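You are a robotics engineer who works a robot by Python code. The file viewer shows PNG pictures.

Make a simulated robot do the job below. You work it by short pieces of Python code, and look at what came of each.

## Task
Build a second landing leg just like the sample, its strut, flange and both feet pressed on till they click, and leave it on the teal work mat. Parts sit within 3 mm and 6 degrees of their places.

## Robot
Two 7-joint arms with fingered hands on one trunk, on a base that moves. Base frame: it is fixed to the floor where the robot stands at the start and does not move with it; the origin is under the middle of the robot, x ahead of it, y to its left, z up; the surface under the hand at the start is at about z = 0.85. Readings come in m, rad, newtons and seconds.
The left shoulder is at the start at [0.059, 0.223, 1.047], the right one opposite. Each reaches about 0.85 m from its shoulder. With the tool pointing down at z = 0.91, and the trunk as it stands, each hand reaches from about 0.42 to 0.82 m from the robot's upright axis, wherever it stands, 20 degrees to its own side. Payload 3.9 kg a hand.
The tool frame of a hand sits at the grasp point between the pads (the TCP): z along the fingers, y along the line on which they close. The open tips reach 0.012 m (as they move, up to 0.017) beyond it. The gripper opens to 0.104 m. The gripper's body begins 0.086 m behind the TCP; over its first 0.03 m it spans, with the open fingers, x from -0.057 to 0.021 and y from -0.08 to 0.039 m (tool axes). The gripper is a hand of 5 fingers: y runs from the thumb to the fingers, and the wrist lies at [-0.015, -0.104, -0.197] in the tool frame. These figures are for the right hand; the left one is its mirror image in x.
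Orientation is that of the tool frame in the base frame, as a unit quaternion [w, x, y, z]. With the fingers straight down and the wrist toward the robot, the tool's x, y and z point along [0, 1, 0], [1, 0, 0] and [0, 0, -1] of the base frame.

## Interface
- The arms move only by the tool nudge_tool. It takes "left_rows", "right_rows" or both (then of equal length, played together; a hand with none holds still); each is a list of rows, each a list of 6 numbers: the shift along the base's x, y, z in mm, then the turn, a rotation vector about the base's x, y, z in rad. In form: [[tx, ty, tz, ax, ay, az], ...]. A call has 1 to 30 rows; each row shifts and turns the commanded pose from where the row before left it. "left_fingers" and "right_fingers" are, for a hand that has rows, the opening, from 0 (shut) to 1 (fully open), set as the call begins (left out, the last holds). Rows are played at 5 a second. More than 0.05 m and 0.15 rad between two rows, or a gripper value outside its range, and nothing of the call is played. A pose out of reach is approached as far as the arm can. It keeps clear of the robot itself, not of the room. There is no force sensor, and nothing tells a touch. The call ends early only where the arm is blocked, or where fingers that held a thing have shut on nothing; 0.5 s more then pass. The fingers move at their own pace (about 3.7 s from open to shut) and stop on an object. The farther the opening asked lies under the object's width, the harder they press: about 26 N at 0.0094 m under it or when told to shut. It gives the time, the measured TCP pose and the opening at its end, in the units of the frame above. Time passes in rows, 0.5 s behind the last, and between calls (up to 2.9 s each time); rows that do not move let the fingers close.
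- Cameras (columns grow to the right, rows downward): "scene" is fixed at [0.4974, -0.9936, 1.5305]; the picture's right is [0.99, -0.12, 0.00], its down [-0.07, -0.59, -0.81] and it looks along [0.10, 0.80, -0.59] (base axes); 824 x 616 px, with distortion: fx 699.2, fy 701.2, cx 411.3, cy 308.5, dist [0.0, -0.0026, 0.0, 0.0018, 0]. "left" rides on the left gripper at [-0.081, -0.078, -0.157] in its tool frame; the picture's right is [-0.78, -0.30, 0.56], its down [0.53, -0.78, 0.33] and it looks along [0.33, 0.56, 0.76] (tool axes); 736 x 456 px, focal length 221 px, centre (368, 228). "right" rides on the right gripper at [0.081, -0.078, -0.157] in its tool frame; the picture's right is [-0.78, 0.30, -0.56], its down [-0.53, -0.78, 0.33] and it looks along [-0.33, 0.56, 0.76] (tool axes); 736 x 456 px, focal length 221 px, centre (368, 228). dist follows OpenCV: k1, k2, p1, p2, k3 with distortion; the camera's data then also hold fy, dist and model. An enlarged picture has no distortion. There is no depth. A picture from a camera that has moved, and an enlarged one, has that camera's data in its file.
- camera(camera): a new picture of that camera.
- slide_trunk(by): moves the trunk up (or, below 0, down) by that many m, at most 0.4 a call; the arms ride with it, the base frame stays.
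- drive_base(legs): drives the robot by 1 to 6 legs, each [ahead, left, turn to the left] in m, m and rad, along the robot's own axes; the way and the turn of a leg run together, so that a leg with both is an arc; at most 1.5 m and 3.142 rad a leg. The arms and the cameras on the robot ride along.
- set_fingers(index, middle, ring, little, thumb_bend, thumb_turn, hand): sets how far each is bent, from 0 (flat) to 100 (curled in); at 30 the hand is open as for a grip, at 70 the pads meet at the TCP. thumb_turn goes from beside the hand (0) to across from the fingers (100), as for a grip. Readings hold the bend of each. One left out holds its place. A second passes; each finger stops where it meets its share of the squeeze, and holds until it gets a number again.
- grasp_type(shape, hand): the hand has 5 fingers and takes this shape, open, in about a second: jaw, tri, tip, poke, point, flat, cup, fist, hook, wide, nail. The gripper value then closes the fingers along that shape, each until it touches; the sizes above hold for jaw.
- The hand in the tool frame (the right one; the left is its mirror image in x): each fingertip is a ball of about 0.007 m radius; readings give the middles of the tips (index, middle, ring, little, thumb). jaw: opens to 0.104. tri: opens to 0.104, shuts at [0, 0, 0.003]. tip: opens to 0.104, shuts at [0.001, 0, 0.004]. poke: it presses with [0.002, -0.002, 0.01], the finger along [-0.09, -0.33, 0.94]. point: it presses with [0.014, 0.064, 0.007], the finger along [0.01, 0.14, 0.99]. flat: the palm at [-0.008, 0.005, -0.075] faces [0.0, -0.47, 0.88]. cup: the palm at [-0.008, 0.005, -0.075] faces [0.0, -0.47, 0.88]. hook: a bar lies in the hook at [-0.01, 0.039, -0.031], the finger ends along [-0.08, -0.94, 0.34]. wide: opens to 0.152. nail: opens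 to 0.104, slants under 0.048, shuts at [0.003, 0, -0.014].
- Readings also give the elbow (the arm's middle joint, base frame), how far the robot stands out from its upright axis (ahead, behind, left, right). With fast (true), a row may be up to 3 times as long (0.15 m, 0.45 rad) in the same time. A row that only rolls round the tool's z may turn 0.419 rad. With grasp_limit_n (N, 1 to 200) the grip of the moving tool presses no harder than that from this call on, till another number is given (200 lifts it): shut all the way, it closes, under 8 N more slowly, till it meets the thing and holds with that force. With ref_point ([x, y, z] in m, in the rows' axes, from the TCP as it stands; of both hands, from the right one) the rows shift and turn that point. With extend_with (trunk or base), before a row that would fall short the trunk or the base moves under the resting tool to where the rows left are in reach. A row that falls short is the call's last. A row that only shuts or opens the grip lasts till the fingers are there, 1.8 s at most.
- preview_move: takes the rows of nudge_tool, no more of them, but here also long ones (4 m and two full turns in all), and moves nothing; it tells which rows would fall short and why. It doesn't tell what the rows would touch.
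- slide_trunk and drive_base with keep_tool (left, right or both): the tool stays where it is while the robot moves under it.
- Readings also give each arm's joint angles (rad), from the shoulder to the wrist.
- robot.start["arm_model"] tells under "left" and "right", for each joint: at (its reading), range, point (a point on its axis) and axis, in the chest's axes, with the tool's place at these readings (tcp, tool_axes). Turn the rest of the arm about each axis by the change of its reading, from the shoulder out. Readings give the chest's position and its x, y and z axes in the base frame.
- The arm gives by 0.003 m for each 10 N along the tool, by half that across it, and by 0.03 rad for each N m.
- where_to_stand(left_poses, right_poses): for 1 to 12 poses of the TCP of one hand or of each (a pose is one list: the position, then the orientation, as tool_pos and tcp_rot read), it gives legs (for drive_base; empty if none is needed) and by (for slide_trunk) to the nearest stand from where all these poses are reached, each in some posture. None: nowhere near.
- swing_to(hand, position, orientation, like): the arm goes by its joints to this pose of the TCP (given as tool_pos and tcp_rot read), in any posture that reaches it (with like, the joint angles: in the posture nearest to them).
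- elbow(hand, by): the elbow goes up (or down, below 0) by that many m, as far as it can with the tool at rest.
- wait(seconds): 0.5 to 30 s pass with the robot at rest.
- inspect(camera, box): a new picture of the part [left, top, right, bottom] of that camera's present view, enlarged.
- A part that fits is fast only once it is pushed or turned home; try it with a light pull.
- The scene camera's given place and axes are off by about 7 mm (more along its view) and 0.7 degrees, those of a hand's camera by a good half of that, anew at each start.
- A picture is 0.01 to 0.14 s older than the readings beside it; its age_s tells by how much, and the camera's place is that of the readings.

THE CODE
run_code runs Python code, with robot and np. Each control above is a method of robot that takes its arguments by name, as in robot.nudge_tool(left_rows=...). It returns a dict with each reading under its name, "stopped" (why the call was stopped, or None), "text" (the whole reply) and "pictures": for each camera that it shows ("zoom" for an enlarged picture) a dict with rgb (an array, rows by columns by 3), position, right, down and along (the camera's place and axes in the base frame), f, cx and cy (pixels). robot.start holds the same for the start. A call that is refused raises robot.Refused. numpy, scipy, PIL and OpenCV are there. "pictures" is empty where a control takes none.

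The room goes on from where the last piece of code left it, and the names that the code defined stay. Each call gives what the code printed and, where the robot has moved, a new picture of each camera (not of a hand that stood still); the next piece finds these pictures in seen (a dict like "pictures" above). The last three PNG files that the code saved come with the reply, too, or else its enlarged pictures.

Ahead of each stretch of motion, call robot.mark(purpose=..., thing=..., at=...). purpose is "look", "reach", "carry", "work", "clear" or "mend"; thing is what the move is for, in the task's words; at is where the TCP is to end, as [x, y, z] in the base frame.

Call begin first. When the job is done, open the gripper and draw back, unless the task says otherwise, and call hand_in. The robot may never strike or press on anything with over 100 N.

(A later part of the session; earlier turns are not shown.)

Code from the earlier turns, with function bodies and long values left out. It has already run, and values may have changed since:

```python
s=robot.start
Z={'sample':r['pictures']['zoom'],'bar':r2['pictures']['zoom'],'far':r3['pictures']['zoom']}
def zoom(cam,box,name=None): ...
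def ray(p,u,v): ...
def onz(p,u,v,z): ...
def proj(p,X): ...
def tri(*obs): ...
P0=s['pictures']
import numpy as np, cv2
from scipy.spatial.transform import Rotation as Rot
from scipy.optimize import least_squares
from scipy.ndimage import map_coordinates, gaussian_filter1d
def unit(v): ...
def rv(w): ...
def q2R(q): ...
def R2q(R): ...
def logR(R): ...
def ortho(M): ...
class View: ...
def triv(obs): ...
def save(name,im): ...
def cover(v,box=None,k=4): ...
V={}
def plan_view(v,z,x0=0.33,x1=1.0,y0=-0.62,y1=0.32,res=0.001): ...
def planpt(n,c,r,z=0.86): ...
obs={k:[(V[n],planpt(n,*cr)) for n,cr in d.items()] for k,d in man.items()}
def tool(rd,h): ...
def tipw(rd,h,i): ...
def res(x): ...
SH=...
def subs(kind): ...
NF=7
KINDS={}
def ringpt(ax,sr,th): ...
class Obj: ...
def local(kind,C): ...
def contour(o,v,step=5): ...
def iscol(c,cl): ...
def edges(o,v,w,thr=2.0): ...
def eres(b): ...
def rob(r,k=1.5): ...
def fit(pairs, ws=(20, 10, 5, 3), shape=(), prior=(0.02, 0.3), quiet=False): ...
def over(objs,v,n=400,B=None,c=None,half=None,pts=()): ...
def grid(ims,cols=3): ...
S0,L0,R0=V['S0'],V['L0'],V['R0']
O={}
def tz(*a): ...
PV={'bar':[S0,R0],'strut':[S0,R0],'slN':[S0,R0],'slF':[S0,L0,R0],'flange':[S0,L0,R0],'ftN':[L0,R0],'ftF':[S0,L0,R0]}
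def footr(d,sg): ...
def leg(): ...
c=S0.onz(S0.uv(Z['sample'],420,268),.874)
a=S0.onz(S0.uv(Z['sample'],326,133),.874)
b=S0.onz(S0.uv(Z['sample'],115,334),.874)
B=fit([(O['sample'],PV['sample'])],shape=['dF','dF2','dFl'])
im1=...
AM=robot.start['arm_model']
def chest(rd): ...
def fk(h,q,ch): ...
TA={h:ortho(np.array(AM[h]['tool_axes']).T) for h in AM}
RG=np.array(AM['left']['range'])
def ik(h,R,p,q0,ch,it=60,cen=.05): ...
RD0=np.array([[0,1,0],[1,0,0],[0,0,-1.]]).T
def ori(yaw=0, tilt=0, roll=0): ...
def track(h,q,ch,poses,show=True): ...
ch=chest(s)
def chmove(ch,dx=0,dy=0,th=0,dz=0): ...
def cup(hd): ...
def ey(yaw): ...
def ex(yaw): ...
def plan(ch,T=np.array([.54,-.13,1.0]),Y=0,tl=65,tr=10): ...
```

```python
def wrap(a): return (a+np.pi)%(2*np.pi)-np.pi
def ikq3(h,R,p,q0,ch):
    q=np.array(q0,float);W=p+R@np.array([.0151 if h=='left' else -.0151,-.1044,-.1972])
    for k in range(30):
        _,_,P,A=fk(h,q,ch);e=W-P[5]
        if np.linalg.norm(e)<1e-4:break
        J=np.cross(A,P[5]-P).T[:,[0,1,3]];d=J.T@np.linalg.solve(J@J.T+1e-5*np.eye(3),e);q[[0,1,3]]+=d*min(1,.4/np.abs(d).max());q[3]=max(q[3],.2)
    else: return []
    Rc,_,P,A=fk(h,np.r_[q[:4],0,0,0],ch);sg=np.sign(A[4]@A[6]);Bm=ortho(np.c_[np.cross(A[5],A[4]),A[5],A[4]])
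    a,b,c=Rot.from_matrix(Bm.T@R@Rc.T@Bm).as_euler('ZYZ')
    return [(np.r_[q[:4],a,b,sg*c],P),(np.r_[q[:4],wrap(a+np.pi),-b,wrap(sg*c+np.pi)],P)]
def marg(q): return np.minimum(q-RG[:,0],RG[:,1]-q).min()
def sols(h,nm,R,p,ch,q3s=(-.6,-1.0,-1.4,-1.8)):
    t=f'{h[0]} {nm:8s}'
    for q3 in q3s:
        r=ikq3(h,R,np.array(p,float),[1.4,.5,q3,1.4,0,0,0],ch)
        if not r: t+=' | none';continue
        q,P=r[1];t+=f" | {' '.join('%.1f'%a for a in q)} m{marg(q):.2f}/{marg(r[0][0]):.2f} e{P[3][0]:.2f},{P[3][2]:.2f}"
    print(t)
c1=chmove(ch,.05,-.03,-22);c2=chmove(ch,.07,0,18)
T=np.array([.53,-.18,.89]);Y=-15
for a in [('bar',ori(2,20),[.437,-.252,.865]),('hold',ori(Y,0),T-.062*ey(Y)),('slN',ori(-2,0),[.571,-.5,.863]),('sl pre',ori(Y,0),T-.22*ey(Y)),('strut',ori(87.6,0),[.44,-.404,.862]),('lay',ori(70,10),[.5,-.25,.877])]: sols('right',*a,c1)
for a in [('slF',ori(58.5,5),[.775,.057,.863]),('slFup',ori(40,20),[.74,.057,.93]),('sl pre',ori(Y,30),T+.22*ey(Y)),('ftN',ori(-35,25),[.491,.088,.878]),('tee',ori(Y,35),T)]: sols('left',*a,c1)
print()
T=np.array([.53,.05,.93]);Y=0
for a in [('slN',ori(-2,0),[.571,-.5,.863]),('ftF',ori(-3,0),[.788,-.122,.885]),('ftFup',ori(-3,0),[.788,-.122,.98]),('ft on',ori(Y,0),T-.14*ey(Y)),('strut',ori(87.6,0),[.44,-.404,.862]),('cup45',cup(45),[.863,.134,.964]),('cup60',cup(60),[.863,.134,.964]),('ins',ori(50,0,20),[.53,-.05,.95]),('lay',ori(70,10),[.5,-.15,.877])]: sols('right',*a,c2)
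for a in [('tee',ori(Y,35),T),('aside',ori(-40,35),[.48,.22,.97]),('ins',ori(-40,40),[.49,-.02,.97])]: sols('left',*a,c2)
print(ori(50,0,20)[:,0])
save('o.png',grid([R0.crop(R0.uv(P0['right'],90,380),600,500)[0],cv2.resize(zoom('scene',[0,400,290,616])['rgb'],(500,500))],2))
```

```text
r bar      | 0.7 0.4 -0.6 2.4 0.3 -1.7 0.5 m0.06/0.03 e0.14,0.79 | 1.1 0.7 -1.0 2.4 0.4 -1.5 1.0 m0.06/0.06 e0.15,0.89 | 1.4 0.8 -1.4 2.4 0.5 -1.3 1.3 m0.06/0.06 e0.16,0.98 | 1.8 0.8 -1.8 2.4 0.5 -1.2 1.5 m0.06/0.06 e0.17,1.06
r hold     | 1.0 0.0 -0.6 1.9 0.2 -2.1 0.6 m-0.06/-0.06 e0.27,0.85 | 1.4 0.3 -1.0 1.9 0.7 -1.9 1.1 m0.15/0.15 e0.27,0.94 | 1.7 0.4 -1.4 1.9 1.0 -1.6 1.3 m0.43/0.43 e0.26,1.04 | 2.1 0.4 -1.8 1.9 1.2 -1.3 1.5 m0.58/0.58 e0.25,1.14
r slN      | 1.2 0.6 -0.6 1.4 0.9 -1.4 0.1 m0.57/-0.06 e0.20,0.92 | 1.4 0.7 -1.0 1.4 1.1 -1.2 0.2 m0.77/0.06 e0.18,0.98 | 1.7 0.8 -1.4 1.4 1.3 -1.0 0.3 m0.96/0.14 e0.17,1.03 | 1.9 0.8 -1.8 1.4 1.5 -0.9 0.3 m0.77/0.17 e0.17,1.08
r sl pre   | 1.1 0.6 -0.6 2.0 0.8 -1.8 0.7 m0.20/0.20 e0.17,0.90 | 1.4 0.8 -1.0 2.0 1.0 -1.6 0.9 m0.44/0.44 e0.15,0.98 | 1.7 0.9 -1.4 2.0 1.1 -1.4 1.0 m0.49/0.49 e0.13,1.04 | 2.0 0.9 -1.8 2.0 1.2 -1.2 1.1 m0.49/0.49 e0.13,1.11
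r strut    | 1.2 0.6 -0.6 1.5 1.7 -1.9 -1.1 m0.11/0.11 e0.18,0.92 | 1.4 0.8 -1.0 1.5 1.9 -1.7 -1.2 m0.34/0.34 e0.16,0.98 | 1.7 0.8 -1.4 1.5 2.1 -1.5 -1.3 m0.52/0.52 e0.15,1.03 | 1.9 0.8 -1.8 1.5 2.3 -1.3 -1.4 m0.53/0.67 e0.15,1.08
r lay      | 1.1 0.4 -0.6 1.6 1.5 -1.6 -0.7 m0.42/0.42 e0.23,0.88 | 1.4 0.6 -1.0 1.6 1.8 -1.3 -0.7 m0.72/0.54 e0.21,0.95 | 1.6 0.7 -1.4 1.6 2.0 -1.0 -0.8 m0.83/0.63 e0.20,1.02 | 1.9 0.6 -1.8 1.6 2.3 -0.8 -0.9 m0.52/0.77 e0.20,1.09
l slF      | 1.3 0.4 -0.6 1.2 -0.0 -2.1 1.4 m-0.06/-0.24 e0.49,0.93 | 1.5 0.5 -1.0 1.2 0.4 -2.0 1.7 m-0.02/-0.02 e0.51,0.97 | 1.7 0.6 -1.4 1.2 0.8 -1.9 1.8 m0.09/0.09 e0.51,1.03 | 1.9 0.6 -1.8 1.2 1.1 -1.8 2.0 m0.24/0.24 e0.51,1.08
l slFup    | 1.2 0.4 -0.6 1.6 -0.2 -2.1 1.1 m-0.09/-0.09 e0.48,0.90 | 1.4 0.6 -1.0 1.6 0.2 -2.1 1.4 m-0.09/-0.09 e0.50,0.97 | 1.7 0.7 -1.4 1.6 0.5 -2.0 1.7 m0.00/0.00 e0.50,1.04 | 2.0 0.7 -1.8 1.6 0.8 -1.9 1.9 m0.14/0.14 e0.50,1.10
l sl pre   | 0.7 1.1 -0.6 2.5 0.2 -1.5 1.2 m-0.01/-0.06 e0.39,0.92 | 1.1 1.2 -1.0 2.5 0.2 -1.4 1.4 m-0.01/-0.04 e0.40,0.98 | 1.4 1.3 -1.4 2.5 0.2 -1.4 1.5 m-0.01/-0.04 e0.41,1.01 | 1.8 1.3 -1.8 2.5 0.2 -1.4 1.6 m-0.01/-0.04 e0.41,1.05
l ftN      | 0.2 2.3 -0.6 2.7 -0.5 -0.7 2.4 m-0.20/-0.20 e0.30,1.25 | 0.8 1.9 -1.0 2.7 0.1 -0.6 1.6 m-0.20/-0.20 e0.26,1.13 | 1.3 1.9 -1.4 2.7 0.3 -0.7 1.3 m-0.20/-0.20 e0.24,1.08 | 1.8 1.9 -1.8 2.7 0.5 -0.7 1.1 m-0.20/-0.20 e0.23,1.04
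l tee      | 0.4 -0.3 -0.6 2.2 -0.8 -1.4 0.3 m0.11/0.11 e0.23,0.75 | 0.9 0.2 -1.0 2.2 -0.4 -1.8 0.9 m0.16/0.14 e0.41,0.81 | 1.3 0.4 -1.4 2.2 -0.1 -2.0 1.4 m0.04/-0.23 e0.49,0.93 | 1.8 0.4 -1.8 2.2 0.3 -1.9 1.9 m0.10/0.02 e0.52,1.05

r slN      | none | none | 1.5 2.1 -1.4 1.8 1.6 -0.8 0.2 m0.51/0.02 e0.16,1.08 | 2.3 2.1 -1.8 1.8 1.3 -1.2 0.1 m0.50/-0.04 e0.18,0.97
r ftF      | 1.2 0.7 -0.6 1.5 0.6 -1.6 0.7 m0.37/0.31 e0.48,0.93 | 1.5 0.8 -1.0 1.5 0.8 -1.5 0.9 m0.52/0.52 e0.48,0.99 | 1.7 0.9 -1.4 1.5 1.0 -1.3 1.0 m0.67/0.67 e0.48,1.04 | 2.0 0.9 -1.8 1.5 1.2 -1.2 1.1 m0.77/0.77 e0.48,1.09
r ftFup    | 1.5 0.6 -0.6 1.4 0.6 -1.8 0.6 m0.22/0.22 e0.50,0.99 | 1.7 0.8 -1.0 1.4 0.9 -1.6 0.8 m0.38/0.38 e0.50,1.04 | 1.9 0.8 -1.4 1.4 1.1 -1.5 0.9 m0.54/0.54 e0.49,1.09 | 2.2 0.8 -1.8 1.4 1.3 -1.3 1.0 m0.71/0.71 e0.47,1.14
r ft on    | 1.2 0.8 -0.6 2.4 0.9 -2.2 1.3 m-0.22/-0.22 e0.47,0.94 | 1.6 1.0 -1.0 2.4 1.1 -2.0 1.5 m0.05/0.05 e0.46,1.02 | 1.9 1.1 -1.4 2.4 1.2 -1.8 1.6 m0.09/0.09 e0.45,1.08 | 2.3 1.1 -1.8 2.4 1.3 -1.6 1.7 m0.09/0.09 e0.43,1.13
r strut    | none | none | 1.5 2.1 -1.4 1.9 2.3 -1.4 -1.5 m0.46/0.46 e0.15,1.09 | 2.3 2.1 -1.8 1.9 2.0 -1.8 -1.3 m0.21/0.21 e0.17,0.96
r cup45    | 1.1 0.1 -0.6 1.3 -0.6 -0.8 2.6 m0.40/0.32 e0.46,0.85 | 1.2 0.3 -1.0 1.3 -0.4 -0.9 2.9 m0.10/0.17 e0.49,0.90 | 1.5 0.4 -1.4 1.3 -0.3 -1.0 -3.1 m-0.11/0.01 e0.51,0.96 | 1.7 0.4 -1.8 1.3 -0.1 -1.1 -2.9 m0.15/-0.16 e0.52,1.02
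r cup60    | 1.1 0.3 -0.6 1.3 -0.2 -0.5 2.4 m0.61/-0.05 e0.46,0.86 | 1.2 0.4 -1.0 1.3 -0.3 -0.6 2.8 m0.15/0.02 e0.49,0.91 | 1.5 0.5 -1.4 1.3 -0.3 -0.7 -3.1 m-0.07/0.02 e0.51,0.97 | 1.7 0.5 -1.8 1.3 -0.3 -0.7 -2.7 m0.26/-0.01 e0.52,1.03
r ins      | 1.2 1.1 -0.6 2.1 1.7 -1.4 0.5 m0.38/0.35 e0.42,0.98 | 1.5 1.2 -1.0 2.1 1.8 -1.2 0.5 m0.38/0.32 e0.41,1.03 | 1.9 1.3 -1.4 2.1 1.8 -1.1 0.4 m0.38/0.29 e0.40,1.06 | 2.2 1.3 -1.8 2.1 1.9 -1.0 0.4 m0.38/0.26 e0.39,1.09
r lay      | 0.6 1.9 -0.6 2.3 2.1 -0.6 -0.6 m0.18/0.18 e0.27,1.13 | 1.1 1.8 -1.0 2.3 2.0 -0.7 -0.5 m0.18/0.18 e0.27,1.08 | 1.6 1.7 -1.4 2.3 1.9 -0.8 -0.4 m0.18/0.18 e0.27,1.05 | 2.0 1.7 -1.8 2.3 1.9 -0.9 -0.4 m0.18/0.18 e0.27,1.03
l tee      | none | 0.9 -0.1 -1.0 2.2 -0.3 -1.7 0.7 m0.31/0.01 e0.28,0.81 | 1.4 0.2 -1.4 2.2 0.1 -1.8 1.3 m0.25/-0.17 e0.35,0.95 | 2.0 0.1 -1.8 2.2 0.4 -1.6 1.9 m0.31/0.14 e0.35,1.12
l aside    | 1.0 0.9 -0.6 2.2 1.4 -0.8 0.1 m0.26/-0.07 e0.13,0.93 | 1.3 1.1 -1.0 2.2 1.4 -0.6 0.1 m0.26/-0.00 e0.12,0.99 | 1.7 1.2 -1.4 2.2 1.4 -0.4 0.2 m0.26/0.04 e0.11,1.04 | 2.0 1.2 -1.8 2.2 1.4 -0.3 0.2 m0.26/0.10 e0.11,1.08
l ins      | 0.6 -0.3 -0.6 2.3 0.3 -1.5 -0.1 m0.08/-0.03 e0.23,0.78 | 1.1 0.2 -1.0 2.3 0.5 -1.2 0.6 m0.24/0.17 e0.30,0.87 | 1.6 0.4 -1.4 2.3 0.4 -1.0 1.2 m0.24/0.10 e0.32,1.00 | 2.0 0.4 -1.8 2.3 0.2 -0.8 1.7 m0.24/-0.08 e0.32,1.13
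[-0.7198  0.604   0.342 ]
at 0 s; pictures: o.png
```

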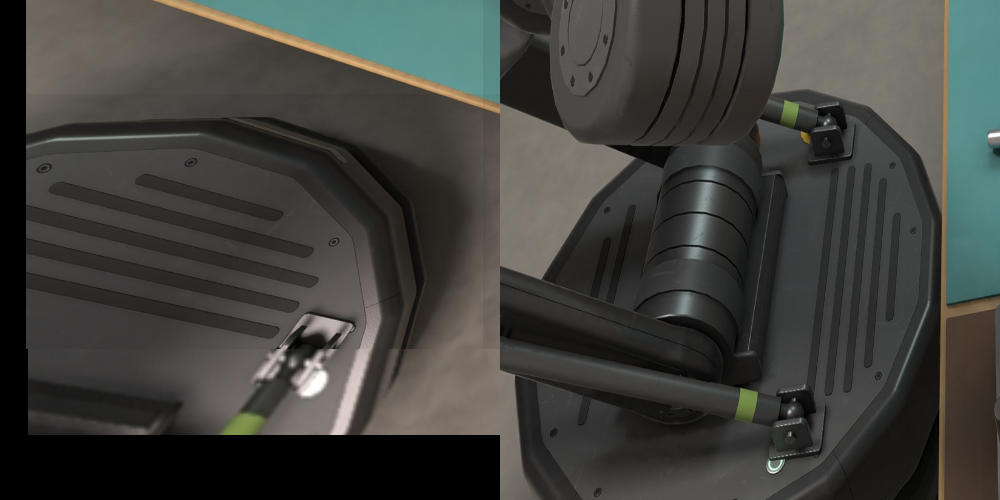

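```python
def ph1(T,Y): return [('right',n,R,p) for n,R,p in [('bar',ori(2,20),[.437,-.252,.865]),('hold',ori(Y,0),T-.062*ey(Y)),('slN',ori(-2,0),[.571,-.5,.863]),('sl pre',ori(Y,0),T-.22*ey(Y))]]+[('left',n,R,p) for n,R,p in [('slF',ori(58.5,5),[.775,.057,.863]),('sl pre',ori(Y,30),T+.22*ey(Y)),('ftN',ori(-35,20),[.491,.088,.885]),('ft on',ori(Y,30),T+.14*ey(Y)),('tee',ori(Y,35),T)]]
def ph2(T,Y): return [('right',n,R,p) for n,R,p in [('ftF',ori(-3,0),[.788,-.122,.885]),('ftFup',ori(-3,0),[.788,-.122,.98]),('ft on',ori(Y,0),T-.14*ey(Y)),('strut',ori(87.6,0),[.44,-.404,.862]),('cup',cup(62),[.863,.134,.964]),('lay',ori(70,10),[.5,-.15,.877])]]+[('left',n,R,p) for n,R,p in [('tee',ori(Y,35),T)]]
for dz in (.1,.16):
    print('dz',dz)
    c1=chmove(ch,.03,-.05,-17,dz);c2=chmove(ch,.03,.06,15,dz)
    for a in ph1(np.array([.53,-.16,.89]),-18): sols(*a,c1,q3s=(-.7,-1.1,-1.5))
    for a in ph2(np.array([.53,.04,.92]),0): sols(*a,c2,q3s=(-.7,-1.1,-1.5))
def rows_to(R0_,p0_,wps):
    out=[]
    for R,p in wps:
        out.append([float(a) for a in np.r_[(np.array(p)-p0_)*1000,logR(R@R0_.T)]]);R0_,p0_=R,np.array(p)
    return out
r=robot.preview_move(right_rows=rows_to(*tool(s,'right'),[(ori(2,20),[.437,-.252,.9]),(ori(2,20),[.437,-.252,.865])]));print(r['text'],list(r))
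r=robot.preview_move(right_rows=rows_to(*tool(s,'right'),[(ori(87.6,0),[.44,-.404,.95]),(ori(87.6,0),[.44,-.404,.862])]));print(r['text'])
r=robot.preview_move(left_rows=rows_to(*tool(s,'left'),[(ori(58.5,5),[.775,.057,.93]),(ori(58.5,5),[.775,.057,.863])]));print(r['text'])
```

```text
dz 0.1
r bar      | 0.4 0.5 -0.7 2.3 0.1 -1.3 0.6 m0.17/-0.22 e0.07,0.87 | 0.8 0.7 -1.1 2.3 0.1 -1.3 1.0 m0.17/-0.20 e0.11,0.94 | 1.2 0.8 -1.5 2.3 0.1 -1.3 1.3 m0.17/-0.19 e0.15,1.02
r hold     | 0.8 0.0 -0.7 1.9 0.0 -1.9 0.7 m0.12/-0.24 e0.22,0.89 | 1.2 0.3 -1.1 1.9 0.4 -1.8 1.2 m0.23/0.17 e0.25,0.98 | 1.5 0.4 -1.5 1.9 0.7 -1.6 1.5 m0.44/0.44 e0.28,1.08
r slN      | 1.1 0.7 -0.7 1.4 0.9 -1.2 0.2 m0.82/0.02 e0.17,0.99 | 1.3 0.8 -1.1 1.4 1.1 -1.0 0.3 m0.99/0.16 e0.17,1.05 | 1.5 0.8 -1.5 1.4 1.2 -0.8 0.4 m1.07/0.25 e0.17,1.10
r sl pre   | 0.9 0.7 -0.7 2.1 0.5 -1.7 0.9 m0.33/0.25 e0.14,0.95 | 1.2 0.8 -1.1 2.1 0.7 -1.5 1.1 m0.41/0.40 e0.15,1.03 | 1.5 0.9 -1.5 2.1 0.8 -1.3 1.3 m0.41/0.41 e0.16,1.10
l slF      | 1.3 0.3 -0.7 0.9 -0.0 -1.8 1.5 m0.24/-0.27 e0.45,1.01 | 1.4 0.4 -1.1 0.9 0.4 -1.7 1.7 m0.27/0.09 e0.46,1.05 | 1.5 0.4 -1.5 0.9 0.7 -1.6 1.8 m0.36/0.36 e0.48,1.09
l sl pre   | 0.5 1.1 -0.7 2.3 -0.0 -1.0 1.2 m0.25/-0.28 e0.30,1.00 | 0.9 1.2 -1.1 2.3 -0.1 -1.0 1.4 m0.25/-0.23 e0.33,1.05 | 1.2 1.2 -1.5 2.3 -0.1 -1.0 1.6 m0.25/-0.19 e0.34,1.08
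l ftN      | 0.3 1.6 -0.7 2.5 0.1 -0.6 1.4 m0.04/-0.22 e0.26,1.15 | 0.7 1.6 -1.1 2.5 0.1 -0.6 1.4 m0.04/-0.20 e0.26,1.15 | 1.1 1.6 -1.5 2.5 0.1 -0.6 1.3 m0.04/-0.18 e0.26,1.14
l ft on    | 0.5 0.8 -0.7 2.3 -0.1 -1.2 1.0 m0.23/-0.17 e0.31,0.92 | 0.9 0.9 -1.1 2.3 -0.1 -1.3 1.3 m0.23/-0.18 e0.36,0.99 | 1.2 1.0 -1.5 2.3 -0.1 -1.3 1.5 m0.23/-0.19 e0.39,1.05
l tee      | 0.4 0.1 -0.7 2.1 -0.6 -1.2 0.7 m0.37/0.30 e0.23,0.83 | 0.7 0.4 -1.1 2.1 -0.4 -1.5 1.1 m0.37/0.16 e0.35,0.89 | 1.1 0.5 -1.5 2.1 -0.3 -1.6 1.5 m0.37/-0.01 e0.43,0.98
r ftF      | 1.2 0.7 -0.7 1.2 0.6 -1.3 0.6 m0.73/0.34 e0.42,1.02 | 1.4 0.8 -1.1 1.2 0.8 -1.2 0.7 m0.85/0.55 e0.43,1.06 | 1.6 0.8 -1.5 1.2 1.0 -1.0 0.9 m0.99/0.72 e0.43,1.11
r ftFup    | 1.4 0.7 -0.7 1.2 0.7 -1.5 0.5 m0.55/0.40 e0.44,1.06 | 1.5 0.8 -1.1 1.2 0.9 -1.3 0.7 m0.69/0.55 e0.43,1.11 | 1.8 0.8 -1.5 1.2 1.1 -1.2 0.8 m0.84/0.64 e0.43,1.15
r ft on    | 0.9 1.1 -0.7 2.3 0.7 -1.6 1.2 m0.17/0.17 e0.33,1.04 | 1.2 1.2 -1.1 2.3 0.8 -1.5 1.3 m0.17/0.17 e0.33,1.09 | 1.6 1.3 -1.5 2.3 0.8 -1.4 1.4 m0.17/0.17 e0.34,1.13
r strut    | none | 0.6 1.9 -1.1 1.5 2.7 -1.2 -2.0 m0.19/0.69 e0.20,1.22 | 1.2 1.8 -1.5 1.5 2.4 -1.3 -1.9 m0.44/0.74 e0.18,1.18
r cup      | 1.1 0.3 -0.7 0.9 -0.8 -0.1 3.1 m-0.10/0.57 e0.42,0.96 | 1.2 0.4 -1.1 0.9 -1.0 -0.3 -2.7 m0.33/0.71 e0.44,1.00 | 1.4 0.4 -1.5 0.9 -0.9 -0.4 -2.4 m0.61/0.64 e0.45,1.04
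r lay      | 0.5 1.6 -0.7 2.0 2.2 -0.6 -1.0 m0.48/0.48 e0.24,1.16 | 0.9 1.6 -1.1 2.0 2.1 -0.6 -1.0 m0.48/0.48 e0.24,1.15 | 1.3 1.6 -1.5 2.0 2.1 -0.6 -0.9 m0.48/0.48 e0.24,1.15
l tee      | 0.1 -0.6 -0.7 1.9 -0.8 -0.9 0.2 m-0.16/-0.16 e0.07,0.88 | 0.7 -0.1 -1.1 1.9 -0.5 -1.4 0.8 m0.29/0.27 e0.20,0.87 | 1.2 0.0 -1.5 1.9 -0.2 -1.6 1.4 m0.42/-0.05 e0.30,0.97
dz 0.16
r bar      | 0.3 0.5 -0.7 2.2 -0.0 -1.1 0.6 m0.29/-0.23 e0.03,0.92 | 0.6 0.7 -1.1 2.2 -0.1 -1.1 1.0 m0.29/-0.21 e0.08,0.98 | 1.0 0.8 -1.5 2.2 -0.1 -1.2 1.3 m0.29/-0.20 e0.13,1.04
r hold     | 0.7 0.1 -0.7 1.9 -0.1 -1.7 0.7 m0.28/-0.23 e0.19,0.93 | 1.0 0.3 -1.1 1.9 0.3 -1.7 1.1 m0.34/0.02 e0.23,1.00 | 1.3 0.4 -1.5 1.9 0.6 -1.5 1.5 m0.49/0.28 e0.26,1.09
r slN      | 1.0 0.6 -0.7 1.3 0.8 -1.1 0.1 m0.94/-0.02 e0.16,1.03 | 1.2 0.8 -1.1 1.3 1.0 -0.9 0.3 m1.11/0.14 e0.17,1.08 | 1.4 0.8 -1.5 1.3 1.1 -0.7 0.4 m1.07/0.26 e0.18,1.13
r sl pre   | 0.7 0.6 -0.7 2.0 0.4 -1.5 0.8 m0.47/0.12 e0.12,0.98 | 1.0 0.8 -1.1 2.0 0.5 -1.4 1.1 m0.47/0.26 e0.13,1.06 | 1.3 0.9 -1.5 2.0 0.6 -1.3 1.3 m0.47/0.34 e0.15,1.12
l slF      | 1.2 0.2 -0.7 0.8 -0.0 -1.6 1.6 m0.37/-0.24 e0.44,1.05 | 1.3 0.3 -1.1 0.8 0.3 -1.6 1.7 m0.39/0.05 e0.46,1.08 | 1.5 0.3 -1.5 0.8 0.7 -1.5 1.9 m0.47/0.40 e0.47,1.12
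l sl pre   | 0.4 1.0 -0.7 2.1 -0.2 -0.9 1.3 m0.36/-0.09 e0.28,1.03 | 0.7 1.1 -1.1 2.1 -0.2 -0.9 1.5 m0.36/-0.03 e0.32,1.08 | 1.0 1.2 -1.5 2.1 -0.3 -1.0 1.7 m0.36/0.01 e0.35,1.11
l ftN      | 0.2 1.5 -0.7 2.4 -0.1 -0.6 1.4 m0.15/-0.13 e0.26,1.16 | 0.5 1.5 -1.1 2.4 -0.2 -0.6 1.5 m0.15/-0.08 e0.27,1.17 | 0.9 1.5 -1.5 2.4 -0.2 -0.6 1.5 m0.15/-0.04 e0.28,1.18
l ft on    | 0.4 0.7 -0.7 2.2 -0.3 -1.1 1.0 m0.35/-0.02 e0.28,0.96 | 0.7 0.9 -1.1 2.2 -0.3 -1.1 1.4 m0.35/-0.01 e0.34,1.02 | 1.0 0.9 -1.5 2.2 -0.3 -1.2 1.6 m0.35/-0.02 e0.38,1.07
l tee      | 0.3 0.1 -0.7 2.0 -0.7 -1.0 0.8 m0.49/0.39 e0.21,0.88 | 0.6 0.4 -1.1 2.0 -0.6 -1.3 1.2 m0.49/0.29 e0.32,0.93 | 1.0 0.5 -1.5 2.0 -0.4 -1.5 1.5 m0.49/0.14 e0.40,1.00
r ftF      | 1.1 0.6 -0.7 1.1 0.6 -1.2 0.6 m0.85/0.29 e0.41,1.05 | 1.3 0.7 -1.1 1.1 0.8 -1.0 0.8 m0.97/0.50 e0.42,1.10 | 1.5 0.8 -1.5 1.1 0.9 -0.9 0.9 m1.07/0.67 e0.43,1.14
r ftFup    | 1.2 0.7 -0.7 1.2 0.6 -1.3 0.6 m0.66/0.36 e0.43,1.09 | 1.4 0.8 -1.1 1.2 0.9 -1.2 0.7 m0.79/0.58 e0.43,1.14 | 1.6 0.8 -1.5 1.2 1.0 -1.1 0.8 m0.93/0.69 e0.43,1.19
r ft on    | 0.7 1.1 -0.7 2.3 0.6 -1.5 1.2 m0.21/0.21 e0.31,1.07 | 1.0 1.2 -1.1 2.3 0.6 -1.4 1.4 m0.21/0.21 e0.33,1.12 | 1.4 1.2 -1.5 2.3 0.6 -1.3 1.5 m0.21/0.21 e0.34,1.16
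r strut    | -0.3 1.9 -0.7 1.4 -3.1 -1.0 -2.4 m-0.27/0.63 e0.28,1.30 | 0.5 1.8 -1.1 1.4 2.7 -1.1 -2.1 m0.17/0.80 e0.22,1.25 | 1.0 1.7 -1.5 1.4 2.5 -1.1 -2.0 m0.33/0.83 e0.21,1.23
r cup      | 1.1 0.2 -0.7 0.6 -2.2 -0.2 -1.9 m0.60/0.60 e0.41,1.02 | 1.2 0.3 -1.1 0.6 -1.6 -0.3 -2.1 m0.61/0.61 e0.43,1.04 | 1.3 0.3 -1.5 0.6 -1.3 -0.4 -2.0 m0.61/0.61 e0.44,1.07
r lay      | 0.4 1.5 -0.7 2.0 2.1 -0.5 -1.1 m0.55/0.55 e0.25,1.18 | 0.8 1.5 -1.1 2.0 2.1 -0.5 -1.1 m0.55/0.55 e0.25,1.19 | 1.2 1.5 -1.5 2.0 2.2 -0.5 -1.1 m0.55/0.55 e0.25,1.19
l tee      | 0.1 -0.4 -0.7 1.8 -0.8 -0.8 0.4 m-0.04/-0.04 e0.06,0.92 | 0.6 -0.1 -1.1 1.8 -0.7 -1.2 0.9 m0.32/0.32 e0.17,0.91 | 1.0 0.0 -1.5 1.8 -0.4 -1.5 1.4 m0.44/0.12 e0.26,0.98
right hand would fall short: row 1, 2 (row 1: joint 4 at its end (1 is at the shoulder); short by 0.032 m and 0.07 rad; the last pose is in reach with the trunk moved by 0.05 m; with extend_with the robot looks for a place from which the rows are in reach)
right fingertips at the last pose, as now bent (base frame): [[0.491, -0.243, 0.884], [0.493, -0.26, 0.883], [0.492, -0.277, 0.887], [0.485, -0.292, 0.904], [0.381, -0.253, 0.845]] ['stopped', 'text', 'right hand would fall short', 'right fingertips at the last pose, as now bent (base frame)', 'pictures']
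right hand would fall short: row 1, 2 (row 1: joint 7 at its end (1 is at the shoulder); short by 0.11 m and 0.995 rad; another posture of the arm reaches the last pose; with extend_with the robot looks for a place from which the rows are in reach)
right fingertips at the last pose, as now bent (base frame): [[0.435, -0.345, 0.861], [0.452, -0.345, 0.86], [0.469, -0.345, 0.864], [0.484, -0.348, 0.883], [0.437, -0.462, 0.862]]
left hand would fall short: row 1, 2 (row 1: the arm is stretched; short by 0.063 m and 0.227 rad; no clear posture reaches the last pose from here; it does with the base 0.1 m ahead and 0.0 to the left and the trunk moved by -0.15; with extend_with the robot looks for a place from which the rows are in reach)
left fingertips at the last pose, as now bent (base frame): [[0.81, 0.104, 0.867], [0.796, 0.114, 0.866], [0.782, 0.123, 0.87], [0.766, 0.127, 0.889], [0.744, 0.008, 0.857]]
at 0 s; pictures: scene
```

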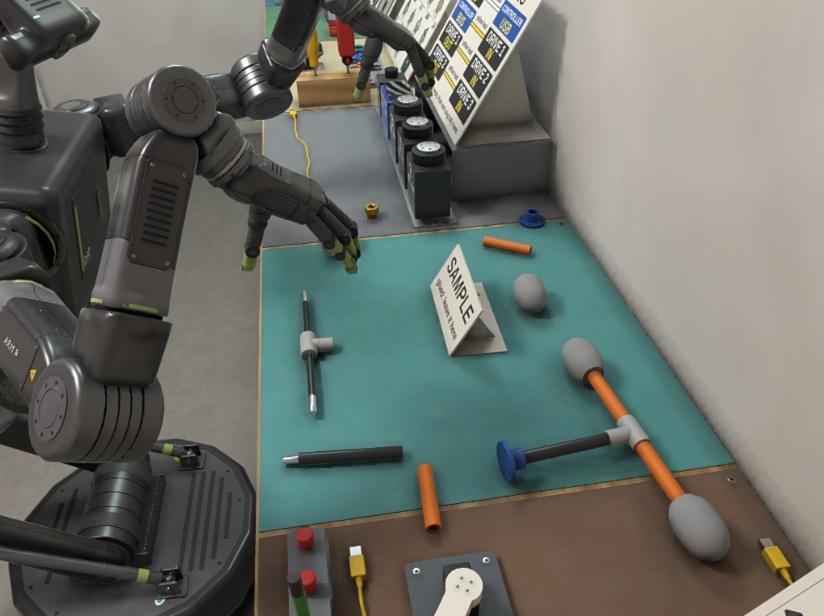

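```python
def show(r,hs=('left','right'),tips=False):
    global rd
    rd=r
    print('t',r['t'],'stopped',r['stopped'],'base',r['robot x, y, heading'],'chest',r['chest position'])
    for h in hs:
        print(h,r[h+'_tool_pos'],r[h+'_tcp_rot'],'w',r[h+'_gripper_width'],r[h+'_shape'],r[h+'_bend'],'q',r[h+'_joint angles'],'elbow',r[h+'_elbow'])
        if tips: print('   tips',r[h+'_fingertips'])
    for k in r:
        if k not in s and k!='pictures': print(k,':',r[k])
robot.mark(purpose='reach',thing='crossbar with the tee',at=[.437,-.252,.865])
r=robot.slide_trunk(by=.14,keep_tool='both');show(r);print(r['chest axes'],r['trunk travel left (down, up)'],r['stands out'])
```

```text
t 2.9 stopped None base [-0.0002, -0.0009, 0.001] chest [-0.0205, -0.0014, 1.1971]
left [0.6042, 0.1495, 1.1106] [-0.002, 0.707, 0.707, -0.001] w 0.1037 jaw [30.0, 30.0, 30.0, 30.0, 30.0, 97.0] q [1.36, 0.403, -0.794, 1.45, 0.738, -1.716, 0.656] elbow [0.3186, 0.339, 1.1359]
right [0.4448, -0.2949, 1.0796] [-0.002, 0.708, 0.706, 0.0] w 0.1036 jaw [30.0, 30.0, 30.0, 30.0, 30.0, 97.0] q [1.178, 1.147, -0.778, 2.121, -2.0, 1.58, -2.334] elbow [0.1572, -0.517, 1.1515]
[[0.9997, 0.0, -0.0262], [0.0, 1.0, 0.001], [0.0262, -0.001, 0.9997]] [-0.311, 0.08] [0.681, 0.36, 0.417, 0.594]
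at 3 s; pictures: scene
```

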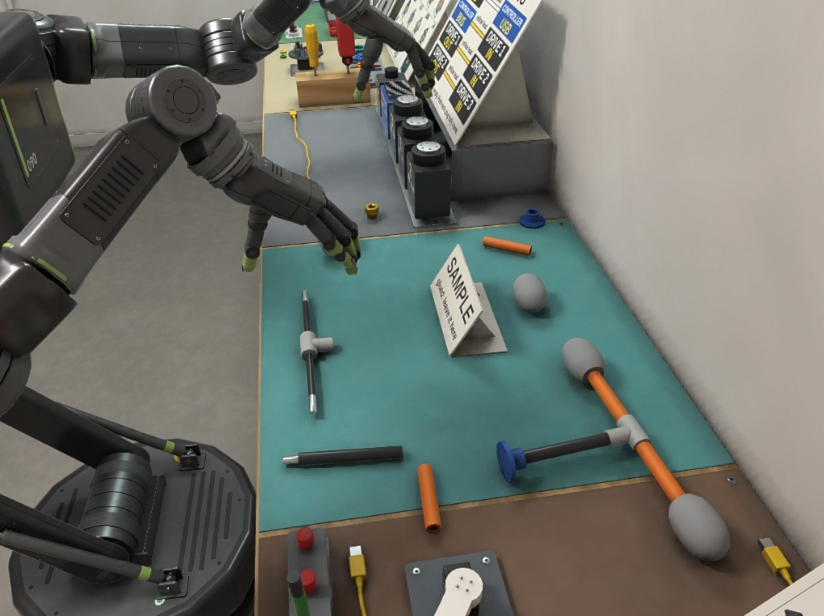

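```python
a=[R0.uv(P0['right'],-10+u*.4,280+v*.4) for u,v in [(44,168),(191,162),(334,242)]]
b=[S0.uv(P0['scene'],u*.58,400+v*.432) for u,v in [(392,164),(413,230),(378,375)]]
for i in range(3):
    for j in range(3): print(i,j,triv([(R0,a[i]),(S0,b[j])]))
for z in (.1,.2): print([R0.onz(R0.uv(P0['right'],-10+u*.4,280+v*.4),z) for u,v in [(70,125),(255,117),(365,143),(412,197),(425,275)]])
ch=chest(rd)
c1=chmove(ch,.075,-.04,-17,0);c2=chmove(ch,.08,.06,15,0)
for a in ph1(np.array([.53,-.16,.89]),-18): sols(*a,c1,q3s=(-.7,-1.1,-1.5))
for a in ph2(np.array([.53,.04,.92]),0): sols(*a,c2,q3s=(-.7,-1.1,-1.5))
```

```text
0 0 (array([0.188 , 0.1251, 0.2494]), [2.69, 2.69])
0 1 (array([0.1687, 0.1892, 0.0652]), [16.77, 16.77])
0 2 (array([ 0.0443,  0.3668, -0.4486]), [13.77, 13.77])
1 0 (array([0.2322, 0.0013, 0.3906]), [8.15, 8.15])
1 1 (array([0.2216, 0.0397, 0.2479]), [2.33, 2.33])
1 2 (array([ 0.1414,  0.1236, -0.0922]), [27.99, 27.99])
2 0 (array([ 0.2542, -0.1486,  0.5615]), [9.69, 9.69])
2 1 (array([ 0.2494, -0.1393,  0.471 ]), [20.81, 20.81])
2 2 (array([ 0.1912, -0.1169,  0.2508]), [2.28, 2.28])
[array([0.1988, 0.1918, 0.1   ]), array([0.2566, 0.0623, 0.1   ]), array([ 0.2664, -0.0551,  0.1   ]), array([ 0.227 , -0.1433,  0.1   ]), array([ 0.1541, -0.2146,  0.1   ])]
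[array([0.2135, 0.1557, 0.2   ]), array([0.2661, 0.0376, 0.2   ]), array([ 0.2751, -0.0695,  0.2   ]), array([ 0.2391, -0.15  ,  0.2   ]), array([ 0.1726, -0.215 ,  0.2   ])]
r bar      | 0.2 0.6 -0.7 2.3 0.0 -1.1 0.7 m0.26/-0.26 e0.04,0.92 | 0.5 0.8 -1.1 2.3 -0.0 -1.1 1.1 m0.26/-0.26 e0.08,0.99 | 0.9 0.9 -1.5 2.3 -0.0 -1.1 1.3 m0.26/-0.23 e0.12,1.05
r hold     | 0.6 0.1 -0.7 1.9 0.0 -1.7 0.7 m0.26/-0.25 e0.19,0.93 | 0.9 0.4 -1.1 1.9 0.4 -1.7 1.1 m0.35/0.08 e0.23,1.00 | 1.2 0.5 -1.5 1.9 0.6 -1.5 1.5 m0.51/0.31 e0.26,1.09
r slN      | 0.9 0.7 -0.7 1.3 0.9 -1.1 0.1 m0.94/-0.07 e0.16,1.03 | 1.1 0.8 -1.1 1.3 1.1 -0.9 0.2 m1.11/0.07 e0.16,1.08 | 1.3 0.8 -1.5 1.3 1.2 -0.7 0.3 m1.07/0.17 e0.17,1.13
r sl pre   | 0.6 0.7 -0.7 2.1 0.5 -1.5 0.8 m0.46/0.20 e0.11,0.99 | 0.9 0.9 -1.1 2.1 0.6 -1.4 1.1 m0.46/0.31 e0.12,1.06 | 1.2 0.9 -1.5 2.1 0.7 -1.2 1.3 m0.46/0.38 e0.14,1.12
l slF      | 1.1 0.2 -0.7 0.8 -0.1 -1.7 1.6 m0.34/-0.22 e0.45,1.05 | 1.2 0.3 -1.1 0.8 0.3 -1.6 1.7 m0.36/0.05 e0.46,1.08 | 1.3 0.3 -1.5 0.8 0.7 -1.6 1.9 m0.43/0.41 e0.47,1.11
l sl pre   | 0.3 0.9 -0.7 2.2 -0.2 -1.0 1.2 m0.34/-0.12 e0.29,1.00 | 0.6 1.1 -1.1 2.2 -0.2 -1.0 1.5 m0.34/-0.07 e0.33,1.06 | 0.9 1.1 -1.5 2.2 -0.2 -1.0 1.7 m0.34/-0.04 e0.36,1.10
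l ftN      | 0.1 1.4 -0.7 2.4 -0.0 -0.7 1.3 m0.11/-0.25 e0.27,1.13 | 0.4 1.4 -1.1 2.4 -0.1 -0.7 1.4 m0.11/-0.18 e0.28,1.14 | 0.8 1.4 -1.5 2.4 -0.1 -0.7 1.5 m0.11/-0.13 e0.29,1.16
l ft on    | 0.3 0.6 -0.7 2.2 -0.3 -1.1 1.0 m0.34/-0.01 e0.29,0.93 | 0.6 0.8 -1.1 2.2 -0.3 -1.2 1.3 m0.34/-0.02 e0.35,1.00 | 0.9 0.9 -1.5 2.2 -0.2 -1.3 1.6 m0.34/-0.05 e0.40,1.06
l tee      | 0.1 0.0 -0.7 2.0 -0.7 -1.1 0.7 m0.45/0.42 e0.20,0.87 | 0.5 0.3 -1.1 2.0 -0.6 -1.3 1.2 m0.52/0.29 e0.32,0.92 | 0.9 0.4 -1.5 2.0 -0.4 -1.5 1.5 m0.48/0.12 e0.41,0.99
r ftF      | 0.9 0.6 -0.7 1.2 0.6 -1.2 0.6 m0.80/0.28 e0.42,1.04 | 1.1 0.8 -1.1 1.2 0.8 -1.1 0.8 m0.92/0.48 e0.43,1.09 | 1.3 0.8 -1.5 1.2 0.9 -1.0 0.9 m1.05/0.65 e0.44,1.14
r ftFup    | 1.1 0.7 -0.7 1.3 0.6 -1.4 0.6 m0.61/0.36 e0.43,1.08 | 1.3 0.8 -1.1 1.3 0.9 -1.3 0.8 m0.75/0.58 e0.44,1.13 | 1.5 0.8 -1.5 1.3 1.0 -1.1 0.9 m0.89/0.73 e0.44,1.18
r ft on    | 0.6 1.1 -0.7 2.3 0.6 -1.6 1.2 m0.18/0.18 e0.32,1.06 | 0.9 1.2 -1.1 2.3 0.6 -1.5 1.4 m0.18/0.18 e0.34,1.11 | 1.2 1.2 -1.5 2.3 0.7 -1.4 1.5 m0.18/0.18 e0.35,1.15
r strut    | none | 0.3 1.8 -1.1 1.5 2.7 -1.0 -2.1 m0.14/0.75 e0.23,1.26 | 0.9 1.8 -1.5 1.5 2.5 -1.1 -2.0 m0.35/0.78 e0.20,1.23
r cup      | 0.9 0.2 -0.7 0.7 -1.7 -0.2 -2.3 m0.60/0.60 e0.42,1.00 | 1.0 0.3 -1.1 0.7 -1.4 -0.3 -2.3 m0.69/0.69 e0.44,1.03 | 1.1 0.3 -1.5 0.7 -1.1 -0.5 -2.2 m0.71/0.71 e0.45,1.06
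r lay      | 0.2 1.5 -0.7 2.0 2.0 -0.5 -1.0 m0.49/0.49 e0.26,1.18 | 0.6 1.6 -1.1 2.0 2.1 -0.5 -1.0 m0.49/0.49 e0.26,1.18 | 1.0 1.6 -1.5 2.0 2.1 -0.5 -1.0 m0.49/0.49 e0.26,1.18
l tee      | -0.1 -0.4 -0.7 1.9 -0.8 -0.8 0.3 m-0.03/-0.03 e0.06,0.90 | 0.4 -0.0 -1.1 1.9 -0.6 -1.2 0.9 m0.36/0.35 e0.17,0.90 | 0.9 0.1 -1.5 1.9 -0.4 -1.5 1.3 m0.48/0.10 e0.27,0.98
at 3 s; pictures: none, as the robot has not moved
```

```python
obs.update({f'bs{i}':[(R0,a_),(S0,b_)] for i,(a_,b_) in enumerate(zip([R0.uv(P0['right'],-10+u*.4,280+v*.4) for u,v in [(44,168),(191,162),(334,242)]],b))})
robot.mark(purpose='reach',thing='far orange sleeve and crossbar',at=[.775,.057,.863])
r=robot.drive_base(legs=[[.072,-.04,-.297]],keep_tool='both');show(r)
r=robot.grasp_type(shape='tri',hand='right');show(r,['right'],True)
ch=chest(rd)
for q3 in(-.8,-1.2):
    q1=ikq3('right',ori(2,20),np.array([.425,-.252,.93]),[1,.5,q3,2,0,0,0],ch)[1][0];print(q1)
q0=np.array(rd['right_joint angles'])
for t in np.linspace(0,1,9): print(fk('right',q0+(q1-q0)*t,ch)[1])
```

```text
t 6.5 stopped None base [0.0621, -0.0468, -0.294] chest [0.0426, -0.0429, 1.1975]
left [0.6042, 0.1515, 1.1112] [0.001, 0.706, 0.709, -0.001] w 0.1037 jaw [30.0, 30.0, 30.0, 30.0, 30.0, 97.0] q [1.056, 1.011, -0.471, 2.018, 0.955, -1.887, 0.843] elbow [0.3819, 0.3729, 1.1198]
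right [0.4458, -0.2925, 1.0808] [-0.001, 0.706, 0.708, -0.003] w 0.1036 jaw [30.0, 30.0, 30.0, 30.0, 30.0, 97.0] q [1.311, 0.712, -0.934, 2.145, -2.075, 1.702, -2.241] elbow [0.2027, -0.5342, 1.1348]
t 7.4 stopped None base [0.0621, -0.0468, -0.294] chest [0.0425, -0.043, 1.1975]
right [0.4457, -0.2927, 1.0808] [-0.001, 0.706, 0.708, -0.003] w 0.102 tri [31.0, 30.0, 92.0, 93.0, 30.0, 97.0] q [1.311, 0.712, -0.934, 2.147, -2.075, 1.702, -2.241] elbow [0.2027, -0.5342, 1.1348]
   tips [[0.0093, 0.0577, 0.0033], [-0.0085, 0.0586, 0.0038], [-0.0258, -0.0069, -0.0499], [-0.0371, -0.0095, -0.0563], [0.0004, -0.0591, 0.002]]
[ 0.439   0.6456 -0.8     2.3773  0.1362 -1.3256  0.7771]
[ 0.7945  0.8174 -1.2     2.3772  0.1471 -1.2776  1.1231]
[ 0.4413 -0.2919  1.0823]
[ 0.4124 -0.1792  1.0809]
[ 0.3784 -0.1016  1.1289]
[ 0.3745 -0.0775  1.1962]
[ 0.4098 -0.1001  1.2366]
[ 0.4621 -0.1465  1.2186]
[ 0.4959 -0.1932  1.1425]
[ 0.4854 -0.2282  1.0348]
[ 0.425  -0.2521  0.93  ]
at 7 s; pictures: scene
```

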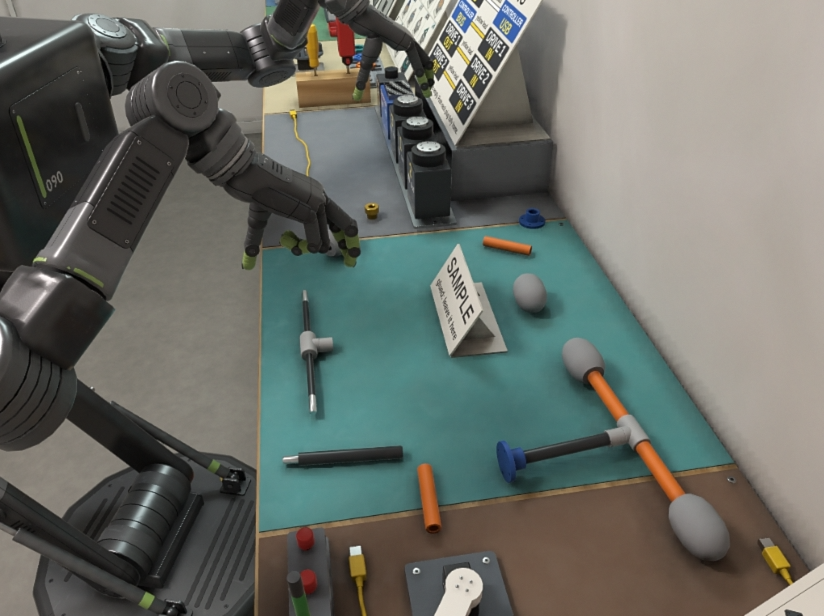

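```python
robot.mark(purpose='reach',thing='crossbar with the tee',at=[.437,-.248,.868])
pre=np.array([.43,-.248,.925])
q1=ikq3('right',ori(2,20),pre,[1,.5,-1.25,2,0,0,0],ch)[1][0];print(q1)
try:
    r=robot.swing_to(hand='right',position=pre.tolist(),orientation=R2q(ori(2,20)),like=[float(a) for a in q1]);show(r)
except robot.Refused as e: print('refused',e)
```

```text
[ 0.8298  0.8048 -1.25    2.3538  0.1337 -1.27    1.154 ]
t 12.5 stopped None base [0.0621, -0.0468, -0.294] chest [0.0428, -0.043, 1.1972]
left [0.6038, 0.1515, 1.1114] [0.001, 0.706, 0.709, -0.001] w 0.1037 jaw [30.0, 30.0, 30.0, 30.0, 30.0, 97.0] q [1.056, 1.011, -0.471, 2.018, 0.953, -1.887, 0.845] elbow [0.3819, 0.3729, 1.1198]
right [0.4296, -0.2477, 0.9244] [0.12, 0.684, 0.708, 0.126] w 0.102 tri [31.0, 30.0, 95.0, 96.0, 30.0, 97.0] q [0.782, 0.796, -1.199, 2.365, 0.131, -1.283, 1.119] elbow [0.118, -0.5276, 1.0262]
at 13 s; pictures: scene, right
```

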